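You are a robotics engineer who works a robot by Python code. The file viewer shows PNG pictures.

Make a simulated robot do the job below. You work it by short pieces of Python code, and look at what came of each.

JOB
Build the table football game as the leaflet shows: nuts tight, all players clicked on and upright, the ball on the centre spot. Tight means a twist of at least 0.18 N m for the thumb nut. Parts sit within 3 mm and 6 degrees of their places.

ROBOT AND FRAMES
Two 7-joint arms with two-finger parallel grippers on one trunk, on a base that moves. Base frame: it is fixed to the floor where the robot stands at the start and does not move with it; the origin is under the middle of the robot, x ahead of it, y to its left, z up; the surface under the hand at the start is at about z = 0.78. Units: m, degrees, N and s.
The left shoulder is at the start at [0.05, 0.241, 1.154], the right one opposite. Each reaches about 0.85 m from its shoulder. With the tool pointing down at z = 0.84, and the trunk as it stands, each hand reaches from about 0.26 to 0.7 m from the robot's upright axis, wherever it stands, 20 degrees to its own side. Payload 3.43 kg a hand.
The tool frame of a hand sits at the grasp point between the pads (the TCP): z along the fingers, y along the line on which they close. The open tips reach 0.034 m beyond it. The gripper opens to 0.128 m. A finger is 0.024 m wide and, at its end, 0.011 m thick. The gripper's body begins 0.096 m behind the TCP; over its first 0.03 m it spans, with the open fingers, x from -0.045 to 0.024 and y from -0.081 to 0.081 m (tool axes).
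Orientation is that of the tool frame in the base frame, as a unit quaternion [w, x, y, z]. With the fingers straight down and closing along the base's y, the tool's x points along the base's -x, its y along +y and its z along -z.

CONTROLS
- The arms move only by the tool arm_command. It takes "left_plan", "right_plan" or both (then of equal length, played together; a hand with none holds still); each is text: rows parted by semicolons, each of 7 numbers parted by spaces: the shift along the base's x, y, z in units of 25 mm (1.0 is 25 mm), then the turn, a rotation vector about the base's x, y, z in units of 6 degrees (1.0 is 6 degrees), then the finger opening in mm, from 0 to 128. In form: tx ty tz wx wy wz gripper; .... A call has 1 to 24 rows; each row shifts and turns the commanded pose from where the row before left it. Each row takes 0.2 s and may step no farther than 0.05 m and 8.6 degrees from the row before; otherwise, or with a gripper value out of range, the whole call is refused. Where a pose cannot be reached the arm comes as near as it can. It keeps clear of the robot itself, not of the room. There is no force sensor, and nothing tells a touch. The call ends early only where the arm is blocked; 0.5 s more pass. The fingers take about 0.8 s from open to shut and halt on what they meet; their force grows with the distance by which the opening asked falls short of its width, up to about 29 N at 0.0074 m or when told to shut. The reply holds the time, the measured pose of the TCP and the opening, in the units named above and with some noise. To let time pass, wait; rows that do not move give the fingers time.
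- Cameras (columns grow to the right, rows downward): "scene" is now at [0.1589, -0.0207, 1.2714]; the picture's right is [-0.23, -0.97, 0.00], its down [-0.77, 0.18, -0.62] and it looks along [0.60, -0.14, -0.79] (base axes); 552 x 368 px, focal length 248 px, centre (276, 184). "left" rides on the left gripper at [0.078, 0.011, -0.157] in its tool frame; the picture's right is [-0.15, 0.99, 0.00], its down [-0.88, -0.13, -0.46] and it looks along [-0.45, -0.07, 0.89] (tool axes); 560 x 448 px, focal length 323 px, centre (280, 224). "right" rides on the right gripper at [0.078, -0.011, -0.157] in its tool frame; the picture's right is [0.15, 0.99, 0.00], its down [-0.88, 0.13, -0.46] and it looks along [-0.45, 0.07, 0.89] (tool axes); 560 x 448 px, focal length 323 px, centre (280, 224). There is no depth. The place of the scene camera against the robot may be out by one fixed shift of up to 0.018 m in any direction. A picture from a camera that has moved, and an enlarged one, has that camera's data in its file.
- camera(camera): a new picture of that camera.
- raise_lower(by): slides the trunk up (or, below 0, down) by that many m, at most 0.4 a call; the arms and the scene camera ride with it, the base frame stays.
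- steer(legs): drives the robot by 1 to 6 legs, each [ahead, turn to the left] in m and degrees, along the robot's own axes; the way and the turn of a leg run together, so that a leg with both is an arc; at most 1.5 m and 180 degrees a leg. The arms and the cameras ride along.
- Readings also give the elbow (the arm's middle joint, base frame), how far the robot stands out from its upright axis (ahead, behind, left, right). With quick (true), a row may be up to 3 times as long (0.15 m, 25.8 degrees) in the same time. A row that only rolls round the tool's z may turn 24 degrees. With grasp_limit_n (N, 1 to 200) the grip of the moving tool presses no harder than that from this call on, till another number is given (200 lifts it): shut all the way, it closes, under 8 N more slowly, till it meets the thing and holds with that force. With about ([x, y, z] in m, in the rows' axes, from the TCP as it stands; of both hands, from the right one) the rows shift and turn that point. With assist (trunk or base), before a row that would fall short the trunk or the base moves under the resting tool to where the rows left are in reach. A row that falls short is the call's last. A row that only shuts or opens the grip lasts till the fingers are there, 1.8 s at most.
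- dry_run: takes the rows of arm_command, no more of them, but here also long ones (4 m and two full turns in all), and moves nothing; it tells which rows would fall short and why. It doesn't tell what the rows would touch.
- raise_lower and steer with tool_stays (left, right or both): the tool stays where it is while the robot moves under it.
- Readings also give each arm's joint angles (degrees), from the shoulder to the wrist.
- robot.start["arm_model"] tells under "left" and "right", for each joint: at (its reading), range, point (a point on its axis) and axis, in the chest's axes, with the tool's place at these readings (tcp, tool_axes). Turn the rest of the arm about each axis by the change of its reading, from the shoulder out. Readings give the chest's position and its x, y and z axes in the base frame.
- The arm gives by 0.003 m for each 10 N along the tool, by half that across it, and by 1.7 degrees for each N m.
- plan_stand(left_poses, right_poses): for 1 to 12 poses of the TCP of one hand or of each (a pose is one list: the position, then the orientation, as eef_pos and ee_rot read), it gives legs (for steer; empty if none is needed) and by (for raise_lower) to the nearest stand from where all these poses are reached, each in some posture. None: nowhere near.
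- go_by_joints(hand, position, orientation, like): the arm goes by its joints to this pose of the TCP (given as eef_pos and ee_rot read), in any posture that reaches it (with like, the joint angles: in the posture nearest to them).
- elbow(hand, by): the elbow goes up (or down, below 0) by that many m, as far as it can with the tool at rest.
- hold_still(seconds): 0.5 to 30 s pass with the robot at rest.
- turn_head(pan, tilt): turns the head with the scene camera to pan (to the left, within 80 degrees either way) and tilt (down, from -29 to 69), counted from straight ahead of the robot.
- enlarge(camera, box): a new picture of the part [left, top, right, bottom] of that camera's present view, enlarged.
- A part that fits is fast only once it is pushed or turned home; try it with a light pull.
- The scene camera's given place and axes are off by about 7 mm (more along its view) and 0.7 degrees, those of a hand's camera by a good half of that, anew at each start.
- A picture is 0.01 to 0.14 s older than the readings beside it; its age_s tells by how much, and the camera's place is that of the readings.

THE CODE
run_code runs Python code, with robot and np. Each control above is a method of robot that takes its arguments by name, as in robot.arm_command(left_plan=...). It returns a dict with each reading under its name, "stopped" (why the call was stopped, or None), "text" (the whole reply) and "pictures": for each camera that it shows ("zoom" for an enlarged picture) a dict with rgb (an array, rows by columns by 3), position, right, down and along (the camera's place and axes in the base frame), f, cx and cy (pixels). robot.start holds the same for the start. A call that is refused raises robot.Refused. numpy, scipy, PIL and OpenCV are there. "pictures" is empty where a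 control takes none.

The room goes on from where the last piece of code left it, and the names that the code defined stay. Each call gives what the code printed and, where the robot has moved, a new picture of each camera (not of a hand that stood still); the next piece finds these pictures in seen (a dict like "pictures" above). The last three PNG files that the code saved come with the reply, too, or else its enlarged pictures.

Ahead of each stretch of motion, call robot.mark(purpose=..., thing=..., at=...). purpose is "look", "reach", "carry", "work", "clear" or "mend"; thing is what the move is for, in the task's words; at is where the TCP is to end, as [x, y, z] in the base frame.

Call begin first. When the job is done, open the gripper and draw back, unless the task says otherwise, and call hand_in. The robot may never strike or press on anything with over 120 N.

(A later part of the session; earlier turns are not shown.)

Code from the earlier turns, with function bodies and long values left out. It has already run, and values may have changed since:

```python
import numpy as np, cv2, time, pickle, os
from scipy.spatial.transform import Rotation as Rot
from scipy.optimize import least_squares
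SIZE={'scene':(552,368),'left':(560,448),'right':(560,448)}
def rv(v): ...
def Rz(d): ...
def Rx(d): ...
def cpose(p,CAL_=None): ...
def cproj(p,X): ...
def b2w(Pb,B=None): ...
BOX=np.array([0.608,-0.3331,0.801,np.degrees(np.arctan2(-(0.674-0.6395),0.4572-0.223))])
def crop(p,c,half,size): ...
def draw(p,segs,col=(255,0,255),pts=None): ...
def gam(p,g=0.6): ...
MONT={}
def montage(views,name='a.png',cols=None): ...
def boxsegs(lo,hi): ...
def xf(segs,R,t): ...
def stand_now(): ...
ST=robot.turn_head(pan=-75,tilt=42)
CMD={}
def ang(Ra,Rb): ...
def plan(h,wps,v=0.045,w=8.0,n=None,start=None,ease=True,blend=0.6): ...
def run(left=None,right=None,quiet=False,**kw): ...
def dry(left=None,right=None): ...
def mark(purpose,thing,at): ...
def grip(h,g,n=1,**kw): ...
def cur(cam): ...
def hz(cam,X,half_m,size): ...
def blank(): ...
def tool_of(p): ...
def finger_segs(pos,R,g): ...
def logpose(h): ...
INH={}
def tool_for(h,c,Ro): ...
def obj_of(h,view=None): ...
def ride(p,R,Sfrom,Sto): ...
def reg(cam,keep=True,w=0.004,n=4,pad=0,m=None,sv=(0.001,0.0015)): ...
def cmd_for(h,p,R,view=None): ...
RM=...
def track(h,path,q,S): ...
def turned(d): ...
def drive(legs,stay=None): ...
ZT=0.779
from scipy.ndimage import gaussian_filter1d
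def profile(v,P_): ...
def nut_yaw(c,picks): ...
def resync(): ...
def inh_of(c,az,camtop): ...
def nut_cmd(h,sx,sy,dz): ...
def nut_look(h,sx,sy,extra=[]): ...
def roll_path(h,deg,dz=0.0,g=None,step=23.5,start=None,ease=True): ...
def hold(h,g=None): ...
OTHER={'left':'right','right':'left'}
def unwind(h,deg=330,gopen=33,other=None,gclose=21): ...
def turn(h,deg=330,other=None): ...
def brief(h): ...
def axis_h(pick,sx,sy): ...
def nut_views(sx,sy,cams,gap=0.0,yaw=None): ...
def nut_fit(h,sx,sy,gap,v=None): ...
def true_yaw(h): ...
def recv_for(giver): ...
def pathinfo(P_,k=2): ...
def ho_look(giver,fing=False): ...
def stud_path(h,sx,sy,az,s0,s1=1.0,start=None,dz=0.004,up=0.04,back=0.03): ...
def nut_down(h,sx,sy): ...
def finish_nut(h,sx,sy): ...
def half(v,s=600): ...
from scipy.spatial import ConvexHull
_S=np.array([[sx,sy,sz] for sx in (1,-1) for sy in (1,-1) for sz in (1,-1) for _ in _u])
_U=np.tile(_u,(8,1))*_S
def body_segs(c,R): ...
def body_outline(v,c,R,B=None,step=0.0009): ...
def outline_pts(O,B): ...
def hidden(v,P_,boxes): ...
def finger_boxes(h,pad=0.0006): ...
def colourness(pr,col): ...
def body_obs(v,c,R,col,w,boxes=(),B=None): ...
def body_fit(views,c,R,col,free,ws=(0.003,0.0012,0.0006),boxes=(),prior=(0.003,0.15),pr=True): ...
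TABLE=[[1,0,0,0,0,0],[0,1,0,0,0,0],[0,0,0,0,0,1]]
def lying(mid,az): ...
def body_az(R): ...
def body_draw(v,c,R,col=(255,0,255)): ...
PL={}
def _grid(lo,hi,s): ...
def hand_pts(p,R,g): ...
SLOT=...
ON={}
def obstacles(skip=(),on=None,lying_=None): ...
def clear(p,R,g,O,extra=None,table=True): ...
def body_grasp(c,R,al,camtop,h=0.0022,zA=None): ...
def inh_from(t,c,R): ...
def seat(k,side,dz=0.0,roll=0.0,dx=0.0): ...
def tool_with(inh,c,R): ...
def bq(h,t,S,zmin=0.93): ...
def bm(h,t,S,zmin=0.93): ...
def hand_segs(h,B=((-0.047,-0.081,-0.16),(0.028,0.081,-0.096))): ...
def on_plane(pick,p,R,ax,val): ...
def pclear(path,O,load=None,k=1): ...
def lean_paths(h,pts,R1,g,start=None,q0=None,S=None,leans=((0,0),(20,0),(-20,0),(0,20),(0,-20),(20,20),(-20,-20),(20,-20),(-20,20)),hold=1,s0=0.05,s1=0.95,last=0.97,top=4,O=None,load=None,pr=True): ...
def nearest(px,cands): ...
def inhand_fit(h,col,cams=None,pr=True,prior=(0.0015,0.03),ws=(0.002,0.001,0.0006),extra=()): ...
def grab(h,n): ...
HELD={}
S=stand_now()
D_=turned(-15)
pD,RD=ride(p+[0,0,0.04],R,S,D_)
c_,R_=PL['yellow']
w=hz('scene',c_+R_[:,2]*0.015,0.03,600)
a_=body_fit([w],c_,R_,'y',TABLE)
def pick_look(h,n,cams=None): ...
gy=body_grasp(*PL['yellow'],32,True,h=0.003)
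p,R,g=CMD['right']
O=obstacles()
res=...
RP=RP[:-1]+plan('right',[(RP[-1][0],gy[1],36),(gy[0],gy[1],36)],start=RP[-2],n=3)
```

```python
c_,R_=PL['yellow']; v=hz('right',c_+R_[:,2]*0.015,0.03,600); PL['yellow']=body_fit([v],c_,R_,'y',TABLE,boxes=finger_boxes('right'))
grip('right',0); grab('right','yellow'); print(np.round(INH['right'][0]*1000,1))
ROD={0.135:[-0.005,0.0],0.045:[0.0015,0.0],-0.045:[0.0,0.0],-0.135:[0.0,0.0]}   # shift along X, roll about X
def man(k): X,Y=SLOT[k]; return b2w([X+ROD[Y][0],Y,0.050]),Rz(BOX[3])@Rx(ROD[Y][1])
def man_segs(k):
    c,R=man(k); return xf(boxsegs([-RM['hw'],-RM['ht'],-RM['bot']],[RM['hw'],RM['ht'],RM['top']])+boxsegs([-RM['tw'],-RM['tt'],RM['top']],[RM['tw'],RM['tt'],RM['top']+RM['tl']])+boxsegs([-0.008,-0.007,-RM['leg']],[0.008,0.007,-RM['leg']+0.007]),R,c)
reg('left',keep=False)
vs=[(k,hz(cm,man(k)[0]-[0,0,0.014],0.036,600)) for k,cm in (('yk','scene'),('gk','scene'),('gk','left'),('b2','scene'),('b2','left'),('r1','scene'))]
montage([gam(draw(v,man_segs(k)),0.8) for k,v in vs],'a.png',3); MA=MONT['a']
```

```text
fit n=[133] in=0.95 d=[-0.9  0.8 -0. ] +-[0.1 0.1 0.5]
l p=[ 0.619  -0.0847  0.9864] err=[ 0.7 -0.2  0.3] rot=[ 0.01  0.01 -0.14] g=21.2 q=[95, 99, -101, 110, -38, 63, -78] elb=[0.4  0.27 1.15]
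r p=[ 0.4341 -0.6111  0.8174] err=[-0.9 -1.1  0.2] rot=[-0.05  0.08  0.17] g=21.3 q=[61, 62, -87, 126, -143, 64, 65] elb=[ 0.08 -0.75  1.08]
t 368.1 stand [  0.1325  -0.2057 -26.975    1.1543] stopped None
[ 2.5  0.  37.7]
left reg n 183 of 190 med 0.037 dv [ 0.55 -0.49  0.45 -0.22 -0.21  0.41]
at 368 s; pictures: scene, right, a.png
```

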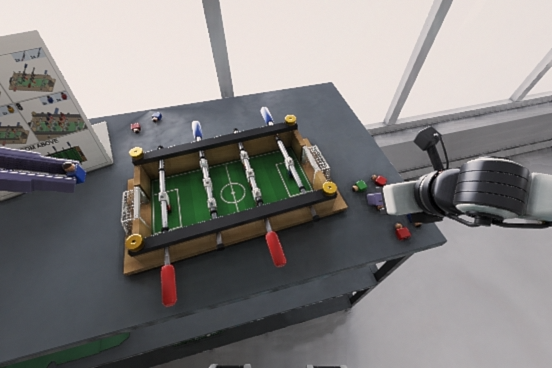

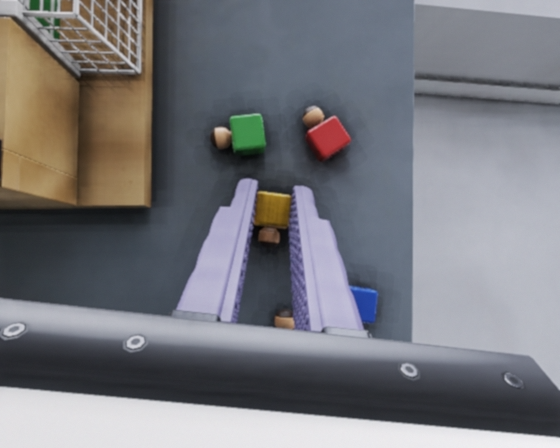

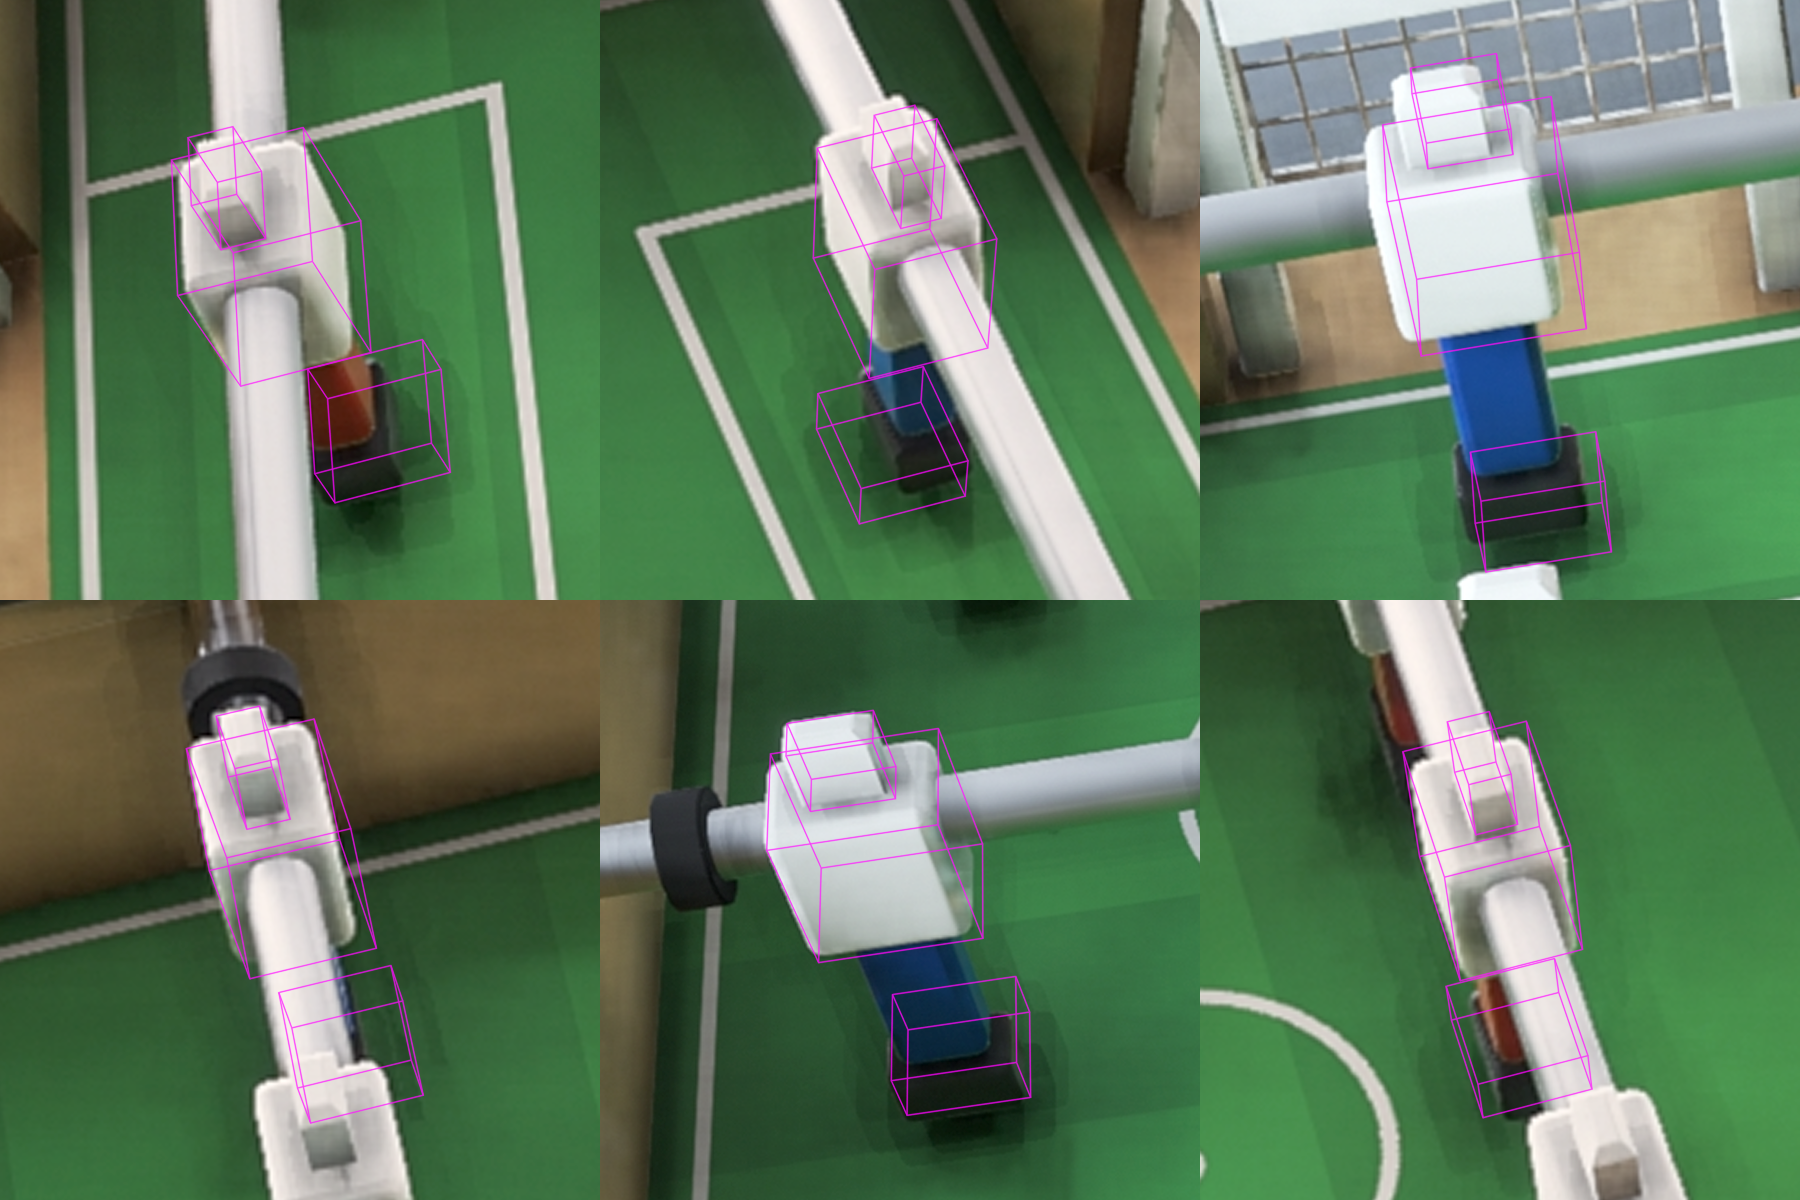

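```python
src='''
MD=dict(hw=0.010,ht=0.0072,top=0.005,bot=0.0140,hr=0.002,lw=0.0062,lt=0.0036,fw=0.0078,ft=0.0045,f0=0.037,f1=0.045,tw=0.005,tt=0.0025,tl=0.014)
def man_parts(D): return dict(hip=([D['hw'],D['ht']],-D['bot'],D['top'],D['hr']),leg=([D['lw'],D['lt']],-D['f0']-0.002,-0.012,0.0012),foot=([D['fw'],D['ft']],-D['f1'],-D['f0'],0.0012),ten=([D['tw'],D['tt']],0.003,D['tl'],0.0012))
def part_pts(P_,S,U):
    (a,b),z0,z1,r=P_; return S*[a-r,b-r,(z1-z0)/2-r]+U*r+[0,0,(z0+z1)/2]
def part_outline(v,c,R,P_,step=0.001):
    ob=R.T@(cpose(v)[0]-c); M_=part_pts(P_,_S,_U); H=ConvexHull(cproj(v,M_@R.T+c)).vertices; Ss=[];Us=[]; acc=0
    for i,j in zip(H,np.roll(H,-1)):
        L=np.linalg.norm(M_[j]-M_[i])
        while acc<L: s=acc/L; Ss.append(_S[i]*(1-s)+_S[j]*s); Us.append(_U[i]*(1-s)+_U[j]*s); acc+=step
        acc-=L
    Ss=np.array(Ss);Us=np.array(Us); Q=part_pts(P_,Ss,Us); d=Q-ob; d/=np.linalg.norm(d,axis=1)[:,None]
    N=np.cross(np.roll(Q,-1,0)-np.roll(Q,1,0),d); N/=np.linalg.norm(N,axis=1)[:,None]; N*=np.sign((N*(Q-Q.mean(0))).sum(1))[:,None]
    return Ss,Us,N
def ray_hits(v,P_,boxes,front_only):
    o=cpose(v)[0]; out=np.zeros(len(P_),bool)
    for pos,Rb,lo,hi in boxes:
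        a=Rb.T@(o-pos); d=(P_-o)@Rb; d[np.abs(d)<1e-9]=1e-9; t0=(np.array(lo)-a)/d; t1=(np.array(hi)-a)/d
        tn=np.minimum(t0,t1).max(1); tf=np.maximum(t0,t1).min(1); out|=(tn<tf)&(tf>0)&((tn<1.0)|(not front_only))
    return out
def man(k,st=None):
    X,Y=SLOT[k]; s=ROD[Y] if st is None else st; return b2w([X+s[0],Y+(s[2] if len(s)>2 else 0),0.050+(s[3] if len(s)>3 else 0)]),Rz(BOX[3])@Rx(s[1])
def scene_boxes(k):
    """what may hide a man: rails, rods, other men, bodies, hands and their loads"""
    Rb=Rz(BOX[3]); o=np.array(BOX[:3]); B=[(o,Rb,[s*0.1066-0.011,-0.19,0],[s*0.1066+0.011,0.19,0.0683]) for s in (1,-1)]+[(o,Rb,[-0.1,s*0.2035-0.025,0],[0.1,s*0.2035+0.025,0.057]) for s in (1,-1)]
    for j in SLOT:
        c,R=man(j)
        if j!=k: B+=[(c,R,[-0.0105,-0.0077,-0.015],[0.0105,0.0077,0.0055]),(c,R,[-0.0055,-0.003,0],[0.0055,0.003,0.0145]),(c,R,[-0.0083,-0.005,-0.045],[0.0083,0.005,0]),(c,R,[-0.2,-0.0043,-0.0043],[0.2,0.0043,0.0043])][:4 if SLOT[j][1]!=SLOT[k][1] else 3]
        if j in ON: B+=[(c,R,[-0.0115,-0.008,0.005],[0.0115,0.008,0.026]),(c,R,[-0.007,-0.007,0.026],[0.007,0.007,0.04])]
    for h in ('left','right'):
        B+=finger_boxes(h)
        if HELD.get(h): B+=[(*obj_of(h),[-0.0115,-0.008,-0.0005],[0.0115,0.008,0.0207]),(*obj_of(h),[-0.007,-0.007,0.02],[0.007,0.007,0.0347])]
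    return B
def man_obs(v,k,st,w,boxes,D=None):
    c,R=man(k,st); parts=man_parts(D or MD); out=[]; ts=np.arange(-w-0.0006,w+0.00061,0.00005); sg=max(2,0.6*np.linalg.norm(cpose(v)[0]-c)/(6*(247.6 if v['cam']=='scene' else 322.6))/0.00005)
    bx={n:(c,R,[-a-0.0003,-b-0.0003,z0-0.0003],[a+0.0003,b+0.0003,z1+0.0003]) for n,((a,b),z0,z1,r) in parts.items()}; rod=(c,R,[-0.2,-0.0042,-0.0042],[0.2,0.0042,0.0042])
    for n,P_ in parts.items():
        if n=='ten' and k in ON: continue
        S,U,N=part_outline(v,c,R,P_); Pw=part_pts(P_,S,U)@R.T+c; Nw=N@R.T; Q=Pw+Nw*0.0005
        hid=ray_hits(v,Q,boxes,True)|ray_hits(v,Q,[rod]+([bx['hip']] if n!='hip' else [bx['ten']]),False)
        if n=='foot': hid|=ray_hits(v,Q,[bx['leg']],False)
        for i in np.where(~hid)[0]:
            pr=profile(v,Pw[i]+ts[:,None]*Nw[i])
            if pr is None or pr.sum(1).min()==0: continue
            g=np.linalg.norm(gaussian_filter1d(np.sqrt(pr),sg,axis=0,order=1),axis=1); g[:12]=0; g[-12:]=0; j=int(np.argmax(g*(1-0.3*(ts/ts[-1])**2)))
            if g[j]*sg<0.35 or j<=12 or j>=len(ts)-13: continue
            out.append((n,S[i],U[i],Pw[i]+ts[j]*Nw[i],Nw[i]))
    return {n:[np.array([o[a] for o in out if o[0]==n]) for a in (1,2,3,4)] for n in parts if any(o[0]==n for o in out)}
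def man_res(ob,k,st,D):
    c,R=man(k,st); parts=man_parts(D)
    return np.concatenate([np.zeros(0)]+[((part_pts(parts[n],S,U)@R.T+c-X)*N).sum(1)/0.0002 for n,(S,U,X,N) in ob.items()])
def in_view(cam,X):
    p=cur(cam); o,R=cpose(p); d=(X-o)@R; u,v=cproj(p,X)/(p['f']/(247.6 if cam=='scene' else 322.6)); W,H=SIZE[cam]
    return d[2]>0.05 and 10<u<W-10 and 10<v<(H-10 if cam=='scene' else 300)
def rod_fit(Y,cams,ws=(0.003,0.0012,0.0006),pr=True,free=(1,1,0.15,0.15)):
    V=[(k,hz(cm,man(k)[0]-[0,0,0.014],0.036,600),scene_boxes(k)) for k in SLOT if SLOT[k][1]==Y for cm in cams if in_view(cm,man(k)[0])]
    sc=np.array([0.004,8,0.002,0.002])*free; x0=np.r_[ROD[Y][:2],0,0]; x=x0.copy()
    for w in ws:
        ob=[man_obs(v,k,x,w,b) for k,v,b in V]; f=lambda x:np.concatenate([man_res(o,k,x,MD)*0.6 for o,(k,v,b) in zip(ob,V)]+[(x-x0)/sc])
        x=least_squares(f,x,x_scale=sc,loss='soft_l1').x; x=least_squares(f,x,x_scale=sc,loss='cauchy').x
    e=np.abs(f(x)[:-4]); ROD[Y]=list(x)
    if pr: print(f'  rod {Y}: dx {x[0]*1000:.1f} roll {x[1]:.1f} dy {x[2]*1000:.1f} dz {x[3]*1000:.1f}  n={len(e)} in={np.mean(e<1):.2f}')
    return V
def man_draw(v,k,col=(0,255,255)):
    c,R=man(k); S_=[]
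    for n,P_ in man_parts(MD).items():
        S,U,N=part_outline(v,c,R,P_); Q=part_pts(P_,S,U)@R.T+c; S_.append(np.r_[Q,Q[:1]])
    return draw(v,S_,col)
'''
open('lib17.py','w').write(src); exec(src)
ROD={0.135:[-0.005,6.0],0.045:[0.0015,3.0],-0.045:[0.0,-1.0],-0.135:[0.002,-9.0]}
VV=[]
for Y in ROD: VV+=rod_fit(Y,('scene','left'))
keys=[k for k in MD]; Ys=list(ROD)
for it in range(3):
    ob=[man_obs(v,k,ROD[SLOT[k][1]],0.0012 if it==0 else 0.0007,b) for k,v,b in VV]
    def unp(x): return {k:MD[k]+x[i] for i,k in enumerate(keys)},{Y:np.array(ROD[Y])+x[len(keys)+4*j:len(keys)+4*j+4]*[1,2000,1,1] for j,Y in enumerate(Ys)}
    def f(x):
        D,st=unp(x); return np.concatenate([man_res(o,k,st[SLOT[k][1]],D) for o,(k,v,b) in zip(ob,VV)]+[x[:len(keys)]/0.0007]+[st[Y][2:]/0.0001 for Y in Ys])
    s=least_squares(f,np.zeros(len(keys)+16),x_scale=0.001,loss='cauchy'); D,st=unp(s.x); MD.update(D); ROD.update({Y:list(st[Y]) for Y in Ys})
print({k:round(float(v)*1000,1) for k,v in MD.items()},np.median(np.abs(s.fun))*0.2); print({Y:np.round(np.array(ROD[Y])*[1000,1,1000,1000],1).tolist() for Y in ROD})
montage([gam(man_draw(crop(v,(300,300),280,450),k),0.8) for k,v,b in VV[:1]+VV[4:10]+VV[-5:]],'a.png',4)
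```

```text
rod 0.135: dx -5.4 roll 5.1 dy 0.2 dz -0.1  n=176 in=0.73
  rod 0.045: dx 2.2 roll 4.7 dy 0.5 dz 0.2  n=708 in=0.80
  rod -0.045: dx -1.7 roll -0.5 dy 0.3 dz 0.2  n=725 in=0.79
  rod -0.135: dx 2.4 roll -5.0 dy -0.4 dz -0.2  n=268 in=0.77
{'hw': 10.1, 'ht': 7.2, 'top': 5.9, 'bot': 14.2, 'hr': 2.2, 'lw': 5.7, 'lt': 3.8, 'fw': 7.7, 'ft': 3.6, 'f0': 36.1, 'f1': 47.0, 'tw': 5.2, 'tt': 3.7, 'tl': 13.6} 0.09906856540126416
{0.135: [-5.5, 4.7, 0.1, 0.0], 0.045: [2.3, 4.3, 0.5, 0.1], -0.045: [-1.7, -0.5, 0.3, -0.0], -0.135: [2.5, -5.2, -0.3, -0.0]}
at 368 s; pictures: a.png
```

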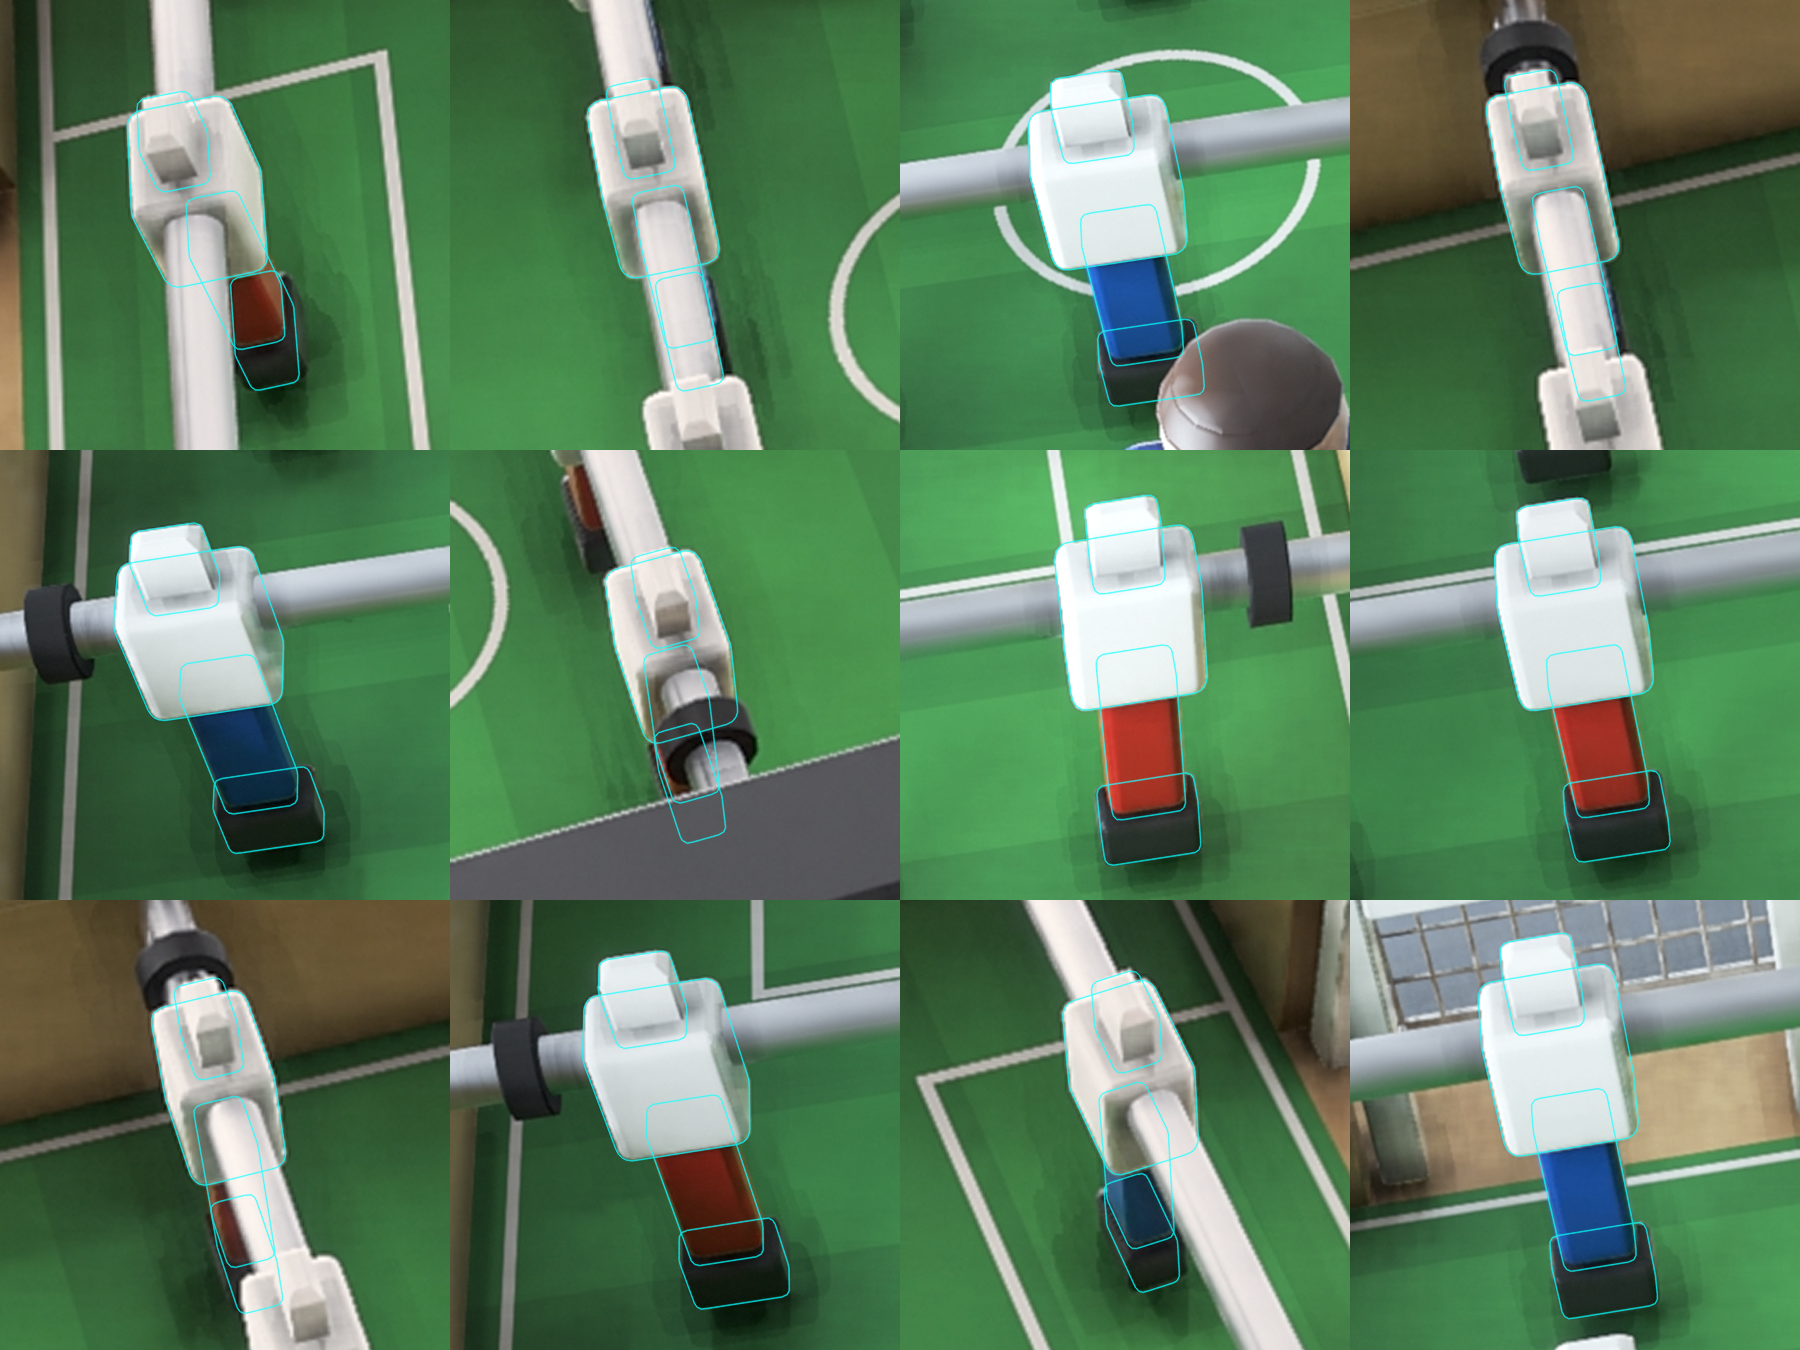

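```python
MD.update(tt=0.0024,tl=0.0145,ft=0.0044,f0=0.0368,f1=0.0462); RM['top']=0.0059
def seat_now(k,side,dz=0.0):
    c,R=man(k); R=R@(np.eye(3) if side>0 else Rz(180)); return c+R[:,2]*(RM['top']+dz),R
def seat_err(h,k,side):
    c,R=obj_of(h); cs,Rs=seat_now(k,side); Rm_=man(k)[1]
    e=Rm_.T@(c-cs)*1000; r=np.degrees(Rot.from_matrix(Rm_.T@R@Rs.T@Rm_).as_rotvec()); print('  socket - seat (X,Y,up)',np.round(e,1),'turn',np.round(r,1)); return e,r
def place_look(h,k,side,fit=True,cams=None,rod=True,size=600):
    reg(h,keep=False); o=OTHER[h]; cams=cams or [h,'scene']; c,R=obj_of(h)
    if o not in cams and in_view(o,c) and np.linalg.norm(cpose(cur(o))[0]-c)<0.45 and not ray_hits(cur(o),np.array([c+R[:,2]*0.01]),finger_boxes(o),True)[0]:
        reg(o,keep=False); cams=cams+[o]
    if fit: inhand_fit(h,HELD[h][0],cams); print('  inh',np.round(INH[h][0]*1000,1))
    if rod: rod_fit(SLOT[k][1],cams)
    e=seat_err(h,k,side); c,R=obj_of(h); vs=[hz(cm,c+R[:,2]*0.003,0.032,size) for cm in cams]
    montage([gam(man_draw(body_draw(v,c,R),k),0.8) for v in vs]+[gam(v,0.8) for v in vs],'a.png',len(vs)); return e
rod_fit(0.135,('scene',))
p,R,g=CMD['right']; tk=tool_for('right',*seat_now('yk',-1,0.014)); O=obstacles(skip=('yellow',))
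res=lean_paths('right',[p+[0,0,0.06],(p+tk[0])/2+[0,-0.03,0.13],tk[0]+[0,0,0.05],tk[0]],tk[1],0,top=3,O=O,load=INH['right'],s1=0.9); RP=res[0][1]; pathinfo(RP,2); print(pclear(RP,O,INH['right']))
dry(right=RP); blank()
```

```text
rod 0.135: dx -5.8 roll 5.0 dy 0.1 dz 0.0  n=124 in=0.84
  r lean(0, 0) n=19 roll=102 m=22 ez=0.99 jump=7 [56, 1, -64, 62, -74, 62, 110] (6, 'finger', 'ykt', 18)
  r lean(0, 20) n=21 roll=102 m=23 ez=0.99 jump=8 [56, 1, -64, 63, -74, 62, 110] (6, 'finger', 'ykt', 20)
  r lean(-20, 0) n=22 roll=102 m=22 ez=0.97 jump=6 [52, -1, -57, 63, -82, 66, 111] (6, 'finger', 'ykt', 21)
[ 0.435 -0.61   0.836] tipz 0.801 z [ 0.51 -0.16 -0.85] cam [ 0.428 -0.608  1.017]
[ 0.445 -0.592  0.887] tipz 0.849 z [ 0.5  -0.09 -0.86] cam [ 0.434 -0.617  1.066]
[ 0.471 -0.547  0.919] tipz 0.878 z [ 0.49  0.07 -0.87] cam [ 0.457 -0.614  1.086]
[ 0.498 -0.499  0.949] tipz 0.909 z [ 0.46  0.23 -0.86] cam [ 0.482 -0.605  1.096]
[ 0.525 -0.451  0.975] tipz 0.934 z [ 0.42  0.39 -0.82] cam [ 0.507 -0.587  1.093]
[ 0.549 -0.396  0.97 ] tipz 0.929 z [ 0.36  0.53 -0.76] cam [ 0.529 -0.554  1.055]
[ 0.572 -0.339  0.958] tipz 0.919 z [ 0.3   0.67 -0.69] cam [ 0.549 -0.511  1.01 ]
[ 0.596 -0.282  0.946] tipz 0.913 z [ 0.22  0.78 -0.59] cam [ 0.568 -0.46   0.968]
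[ 0.614 -0.238  0.924] tipz 0.896 z [ 0.16  0.86 -0.49] cam [ 0.583 -0.416  0.922]
[ 0.617 -0.231  0.885] tipz 0.859 z [ 0.13  0.88 -0.45] cam [ 0.59  -0.41   0.876]
[(26, 'load', 'green', 0), (40, 'load', 'green', 1), (58, 'finger', 'goal-1', 2), (42, 'finger', 'rail-1', 3), (19, 'load', 'nut-1-1', 4), (18, 'load', 'nut-1-1', 5), (27, 'finger', 'nut-1-1', 6), (46, 'finger', 'nut-1-1', 7), (67, 'finger', 'nut-1-1', 8), (80, 'finger', 'rail-1', 9), (71, 'finger', 'r0t', 10), (63, 'finger', 'r0t', 11), (70, 'load', 'b0t', 12), (56, 'finger', 'b0t', 13), (57, 'finger', 'b0t', 14), (60, 'load', 'ykt', 15), (39, 'finger', 'ykt', 16), (13, 'finger', 'ykt', 17), (6, 'finger', 'ykt', 18)]
DRY every row is in reach
at 368 s; pictures: scene, z.png
```

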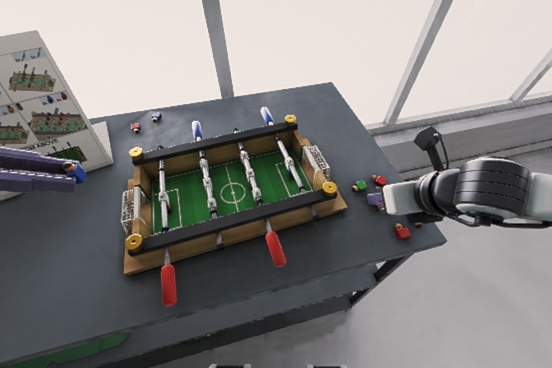

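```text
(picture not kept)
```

```python
def over_tip(k,side,gap):
    """body upright, its socket's mouth gap over the tenon's tip"""
    c,R=man(k); tip=c+R[:,2]*0.0135; return tip+[0,0,0.0013+gap],seat(k,side)[1]
def parts_clear(t,g,O):
    return {k:min((round(float((np.linalg.norm(np.maximum(D,0),axis=1)+np.minimum(D.max(1),0)).min())*1000),n) for n,(o,Rb,lo,hi) in O.items() for D in [np.maximum(lo-(P_-o)@Rb,(P_-o)@Rb-hi)]) for k,P_ in hand_pts(*t,g).items()}
Os={a:b for a,b in obstacles(skip=('yellow','yk')).items() if a!='rod0.135'}
print(parts_clear(tool_for('right',*seat('yk',-1,-0.003)),0.034,Os))
tk=tool_for('right',*over_tip('yk',-1,0.005))
res=lean_paths('right',[p+[0,0,0.085],(p+tk[0])/2+[0,-0.04,0.135],tk[0]+[0,0,0.05],tk[0]],tk[1],0,top=1,O=O,load=INH['right'],s1=0.9,leans=((0,0),)); RP=res[0][1]; cl=pclear(RP,O,INH['right']); print(cl[:8])
assert min(cl[:-2])[0]>20
mark('carry','yellow keeper body',tk[0]-[0,0,0.014])
run(right=RP); place_look('right','yk',-1); MA=MONT['a']
```

```text
{'finger': (30, 'b1t'), 'body': (46, 'rail-1'), 'cam': (22, 'r1t')}
  r lean(0, 0) n=19 roll=100 m=21 ez=1.00 jump=7 [58, 0, -65, 64, -79, 63, 116] (6, 'finger', 'ykt', 18)
[(26, 'load', 'green', 0), (45, 'load', 'green', 1), (69, 'load', 'green', 2), (63, 'finger', 'nut-1-1', 3), (38, 'load', 'nut-1-1', 4), (34, 'load', 'nut-1-1', 5), (36, 'finger', 'nut-1-1', 6), (52, 'finger', 'nut-1-1', 7)]
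l p=[ 0.619  -0.0846  0.9864] err=[ 0.7 -0.1  0.3] rot=[ 0.01  0.01 -0.14] g=21.2 q=[95, 99, -101, 110, -38, 63, -78] elb=[0.4  0.27 1.15]
r p=[ 0.6154 -0.2301  0.8868] err=[-1.9 -1.2 -1.2] rot=[-0.28  0.06  0.04] g=21.3 q=[58, 1, -65, 64, -79, 63, 116] elb=[ 0.31 -0.55  1.  ]
t 372.4 stand [  0.1335  -0.2064 -26.975    1.155 ] stopped None
right reg n 58 of 58 med 0.018 dv [ 0.08 -0.66 -0.97  1.97 -1.56  0.09]
left reg n 123 of 129 med 0.024 dv [-0.11 -0.46  0.35 -0.43 -2.03  0.45]
  fit n=[77, 61, 27] in=0.95 d=[-0.  -0.1  1.8] +-[0.1 0.2 0.9]
  inh [ 2.7  0.  37.2]
  rod 0.135: dx -5.6 roll 5.1 dy -0.1 dz -0.1  n=192 in=0.86
  socket - seat (X,Y,up) [-0.7 -0.5 12.1] turn [-7. -0. -0.]
at 372 s; pictures: scene, right, a.png
```

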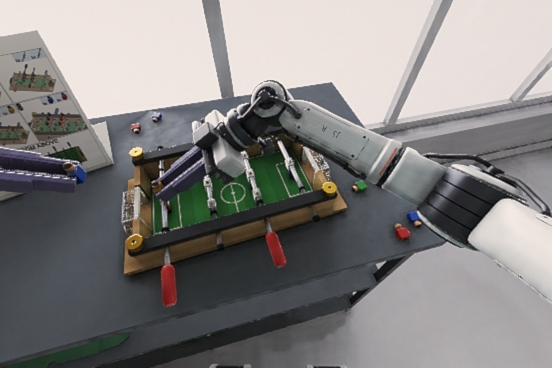

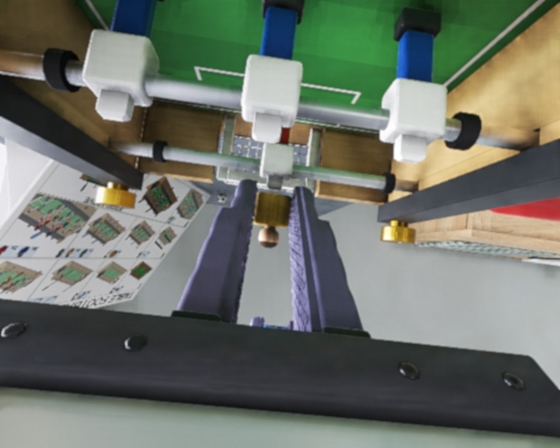

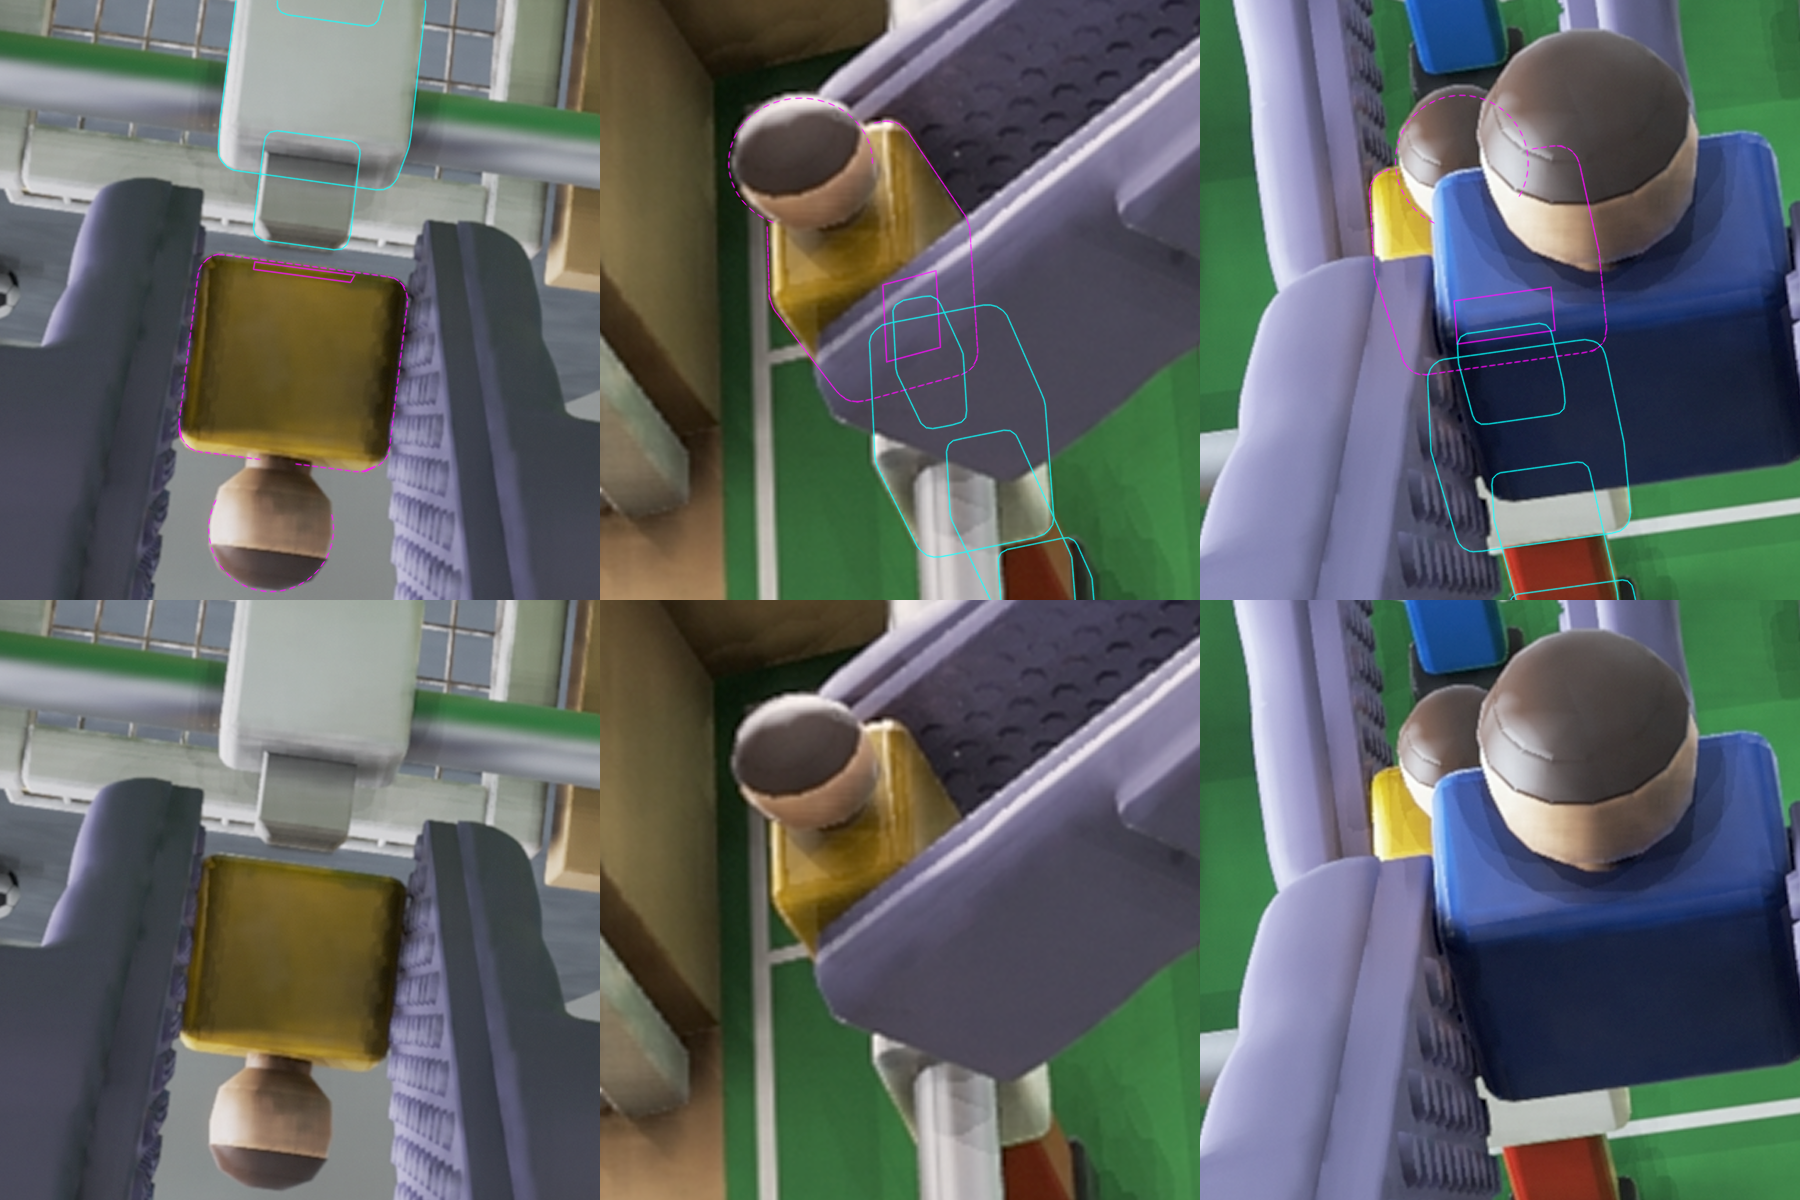

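```python
def insert_path(h,k,side,push=0.003):
    c,R=man(k); tip=c+R[:,2]*0.0135; Ru=seat(k,side)[1]; z0=c[2]+RM['top']; out=[]
    for z,s in ((0.0105,0),(0.0075,0),(0.005,0.1),(0.002,0.8),(-0.0005,1),(-push,1)):
        xy=tip[:2]*(1-s)+c[:2]*s; a=cmd_for(h,*tool_for(h,np.r_[xy,z0+z],Ru)); out.append((a[0],a[1],0))
    return out
P_=insert_path('right','yk',-1); print([np.round((x[0]-CMD['right'][0])*1000,1).tolist() for x in P_],ang(P_[0][1],CMD['right'][1]))
mark('work','yellow keeper body',P_[-1][0])
run(right=P_,quiet=True); brief('right'); ROD[0.135][1]=0.0
place_look('right','yk',-1,cams=['right','scene']); logpose('right')
```

```text
[[0.8, 0.0, -2.5], [0.8, 0.0, -5.5], [0.8, 0.2, -8.0], [0.9, 1.0, -11.0], [0.9, 1.2, -13.5], [0.9, 1.2, -16.0]] 1.958941315899361
  r t=373.9 err=[-0.9  0.1  0.8] yaw=0.13 g=21.3 q7=111
right reg n 78 of 78 med 0.026 dv [-0.42 -1.02 -0.65  1.33 -0.26 -1.46]
left reg n 107 of 113 med 0.02 dv [ 0.18 -0.49  0.42 -0.26 -1.56  0.46]
  fit n=[77, 58, 18] in=0.99 d=[-0.  -0.   0.3] +-[0.1 0.1 0.9]
  inh [ 2.7  0.  37.1]
  rod 0.135: dx -5.7 roll 2.8 dy 0.1 dz 0.3  n=110 in=0.85
  socket - seat (X,Y,up) [ 0.1 -0.2 -0.5] turn [-2.7 -0.   0.1]
right tool-cmd [-0.7 -0.8  0.7] [ 0.27 -0.13  0.03] cam-read [0.8 0.4 0.5]
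at 374 s; pictures: scene, right, a.png
```

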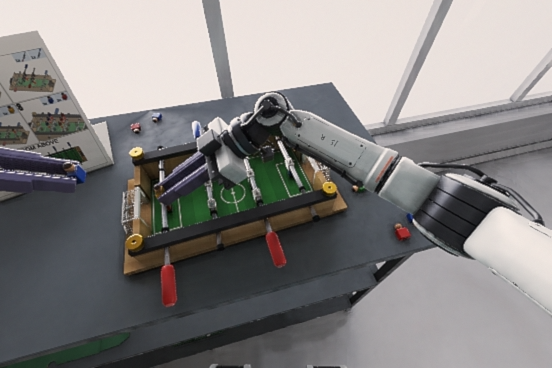

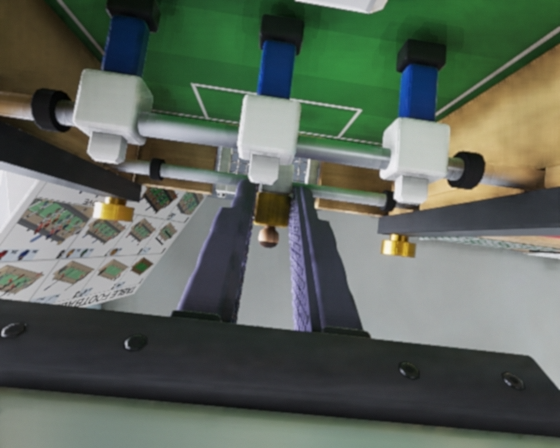

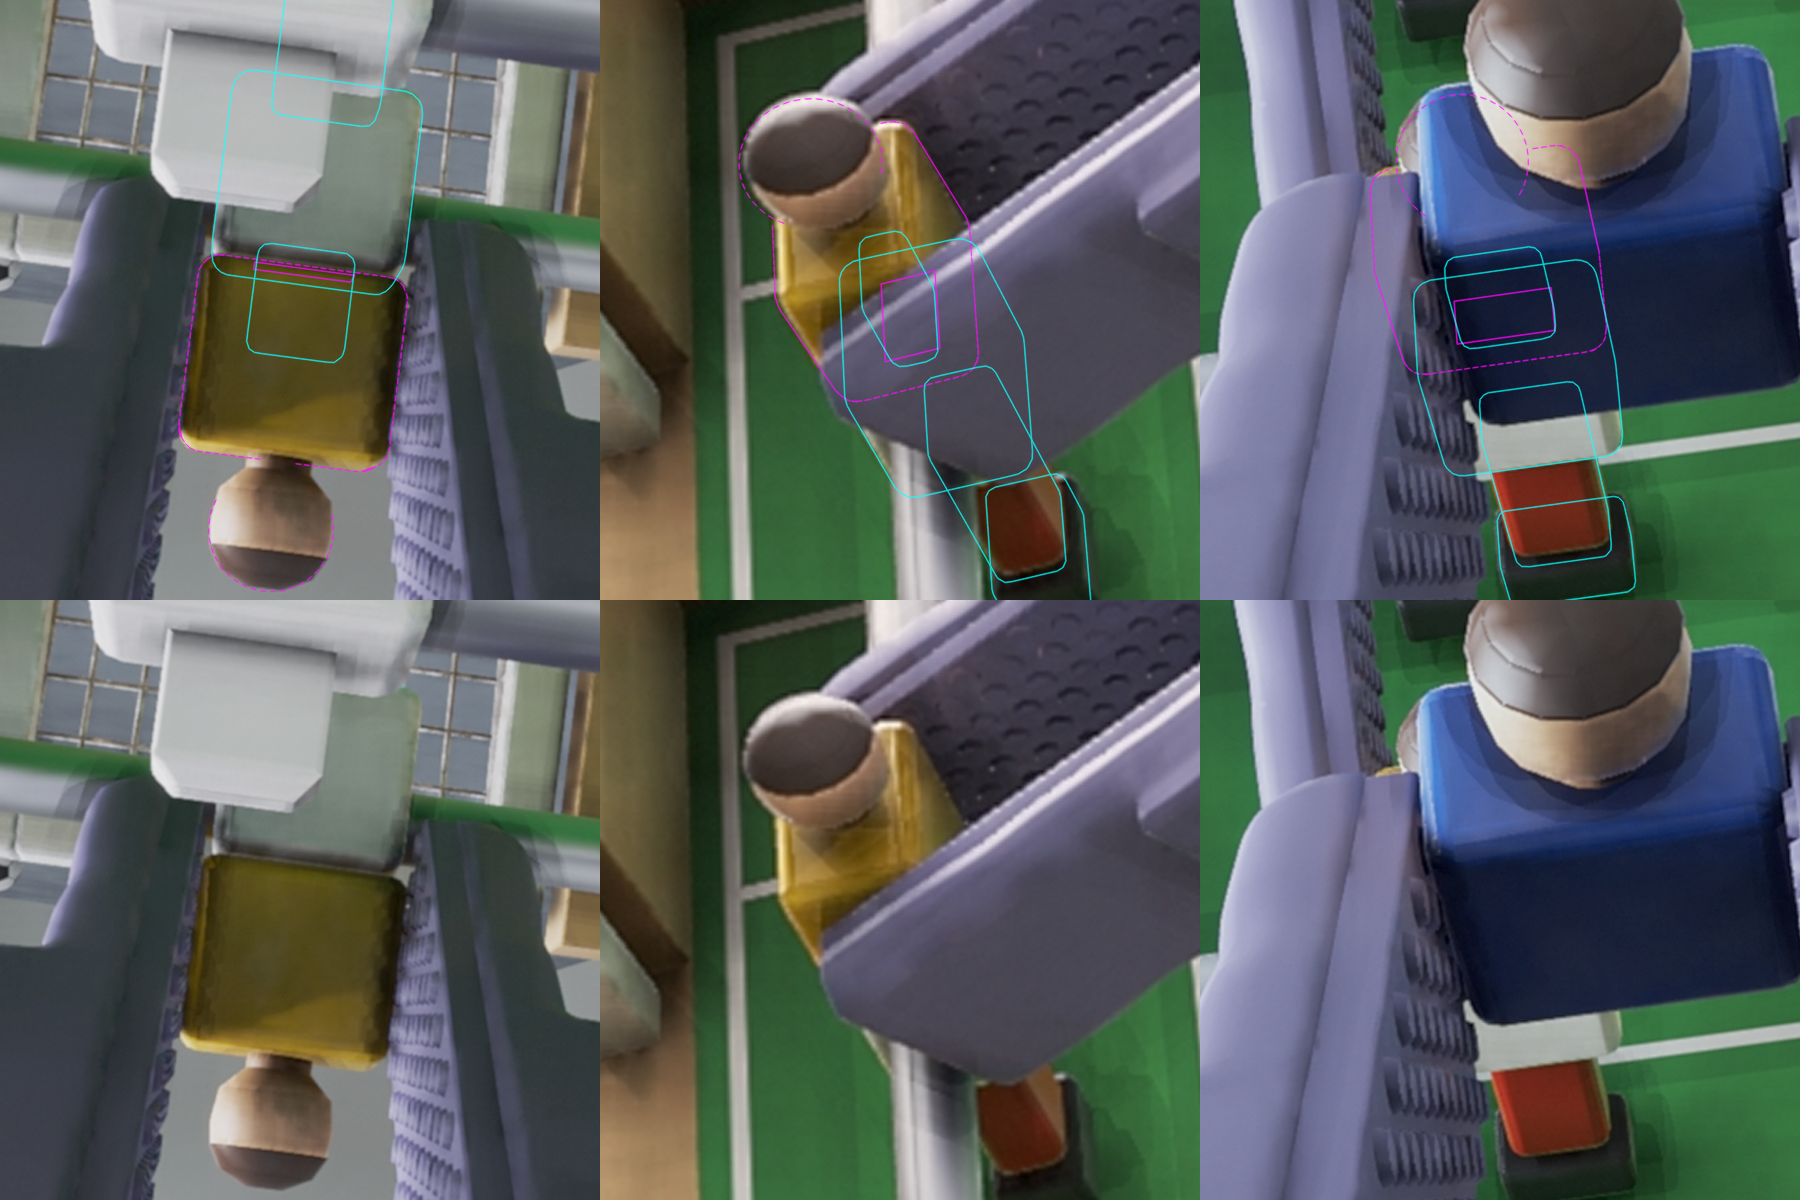

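```python
def gap_view(h,k,half=0.016,size=600):
    c,R=obj_of(h); return hz(h,c,half,size)
g0=gap_view('right','yk')
def turn_about(t,pt,rotvec_deg): Rr=rv(np.radians(rotvec_deg)); return pt+Rr@(t[0]-pt),Rr@t[1]
p,R,g=CMD['right']; bx=Rz(BOX[3])[:,0]; c,Rm_=man('yk')
t1=(p+[0,0,0.0026],R); t2=turn_about((t1[0]+bx*0.0057,R),c,-bx*2.0); t3=(t2[0]+[0,0,0.002],t2[1])
run(right=[(*t1,0),(*t2,0),(*t3,0)],quiet=True); brief('right'); ROD[0.135]=[0,0.5,0,0.0004]
place_look('right','yk',-1,cams=['right','scene'],size=450); logpose('right')
montage([gam(g0,0.7),gam(gap_view('right','yk'),0.7)],'b.png',2)
```

```text
r t=374.7 err=[-0.9 -1.4 -1.7] yaw=0.11 g=21.3 q7=112
right reg n 45 of 45 med 0.022 dv [-0.12 -0.67 -1.21  0.07 -0.96  0.37]
  fit n=[76, 47] in=0.98 d=[ 0.2 -0.4  0.6] +-[0.1 0.2 0.9]
  inh [ 2.9  0.  36.7]
  rod 0.135: dx 0.3 roll 6.8 dy -5.1 dz 2.0  n=43 in=0.88
  socket - seat (X,Y,up) [ 0.1  4.5 -1.8] turn [-9.8 -0.1  0.1]
right tool-cmd [-0.5 -1.2 -2.9] [-0.16 -0.08  0.05] cam-read [0.7 1.9 0.1]
at 375 s; pictures: scene, right, a.png, b.png
```

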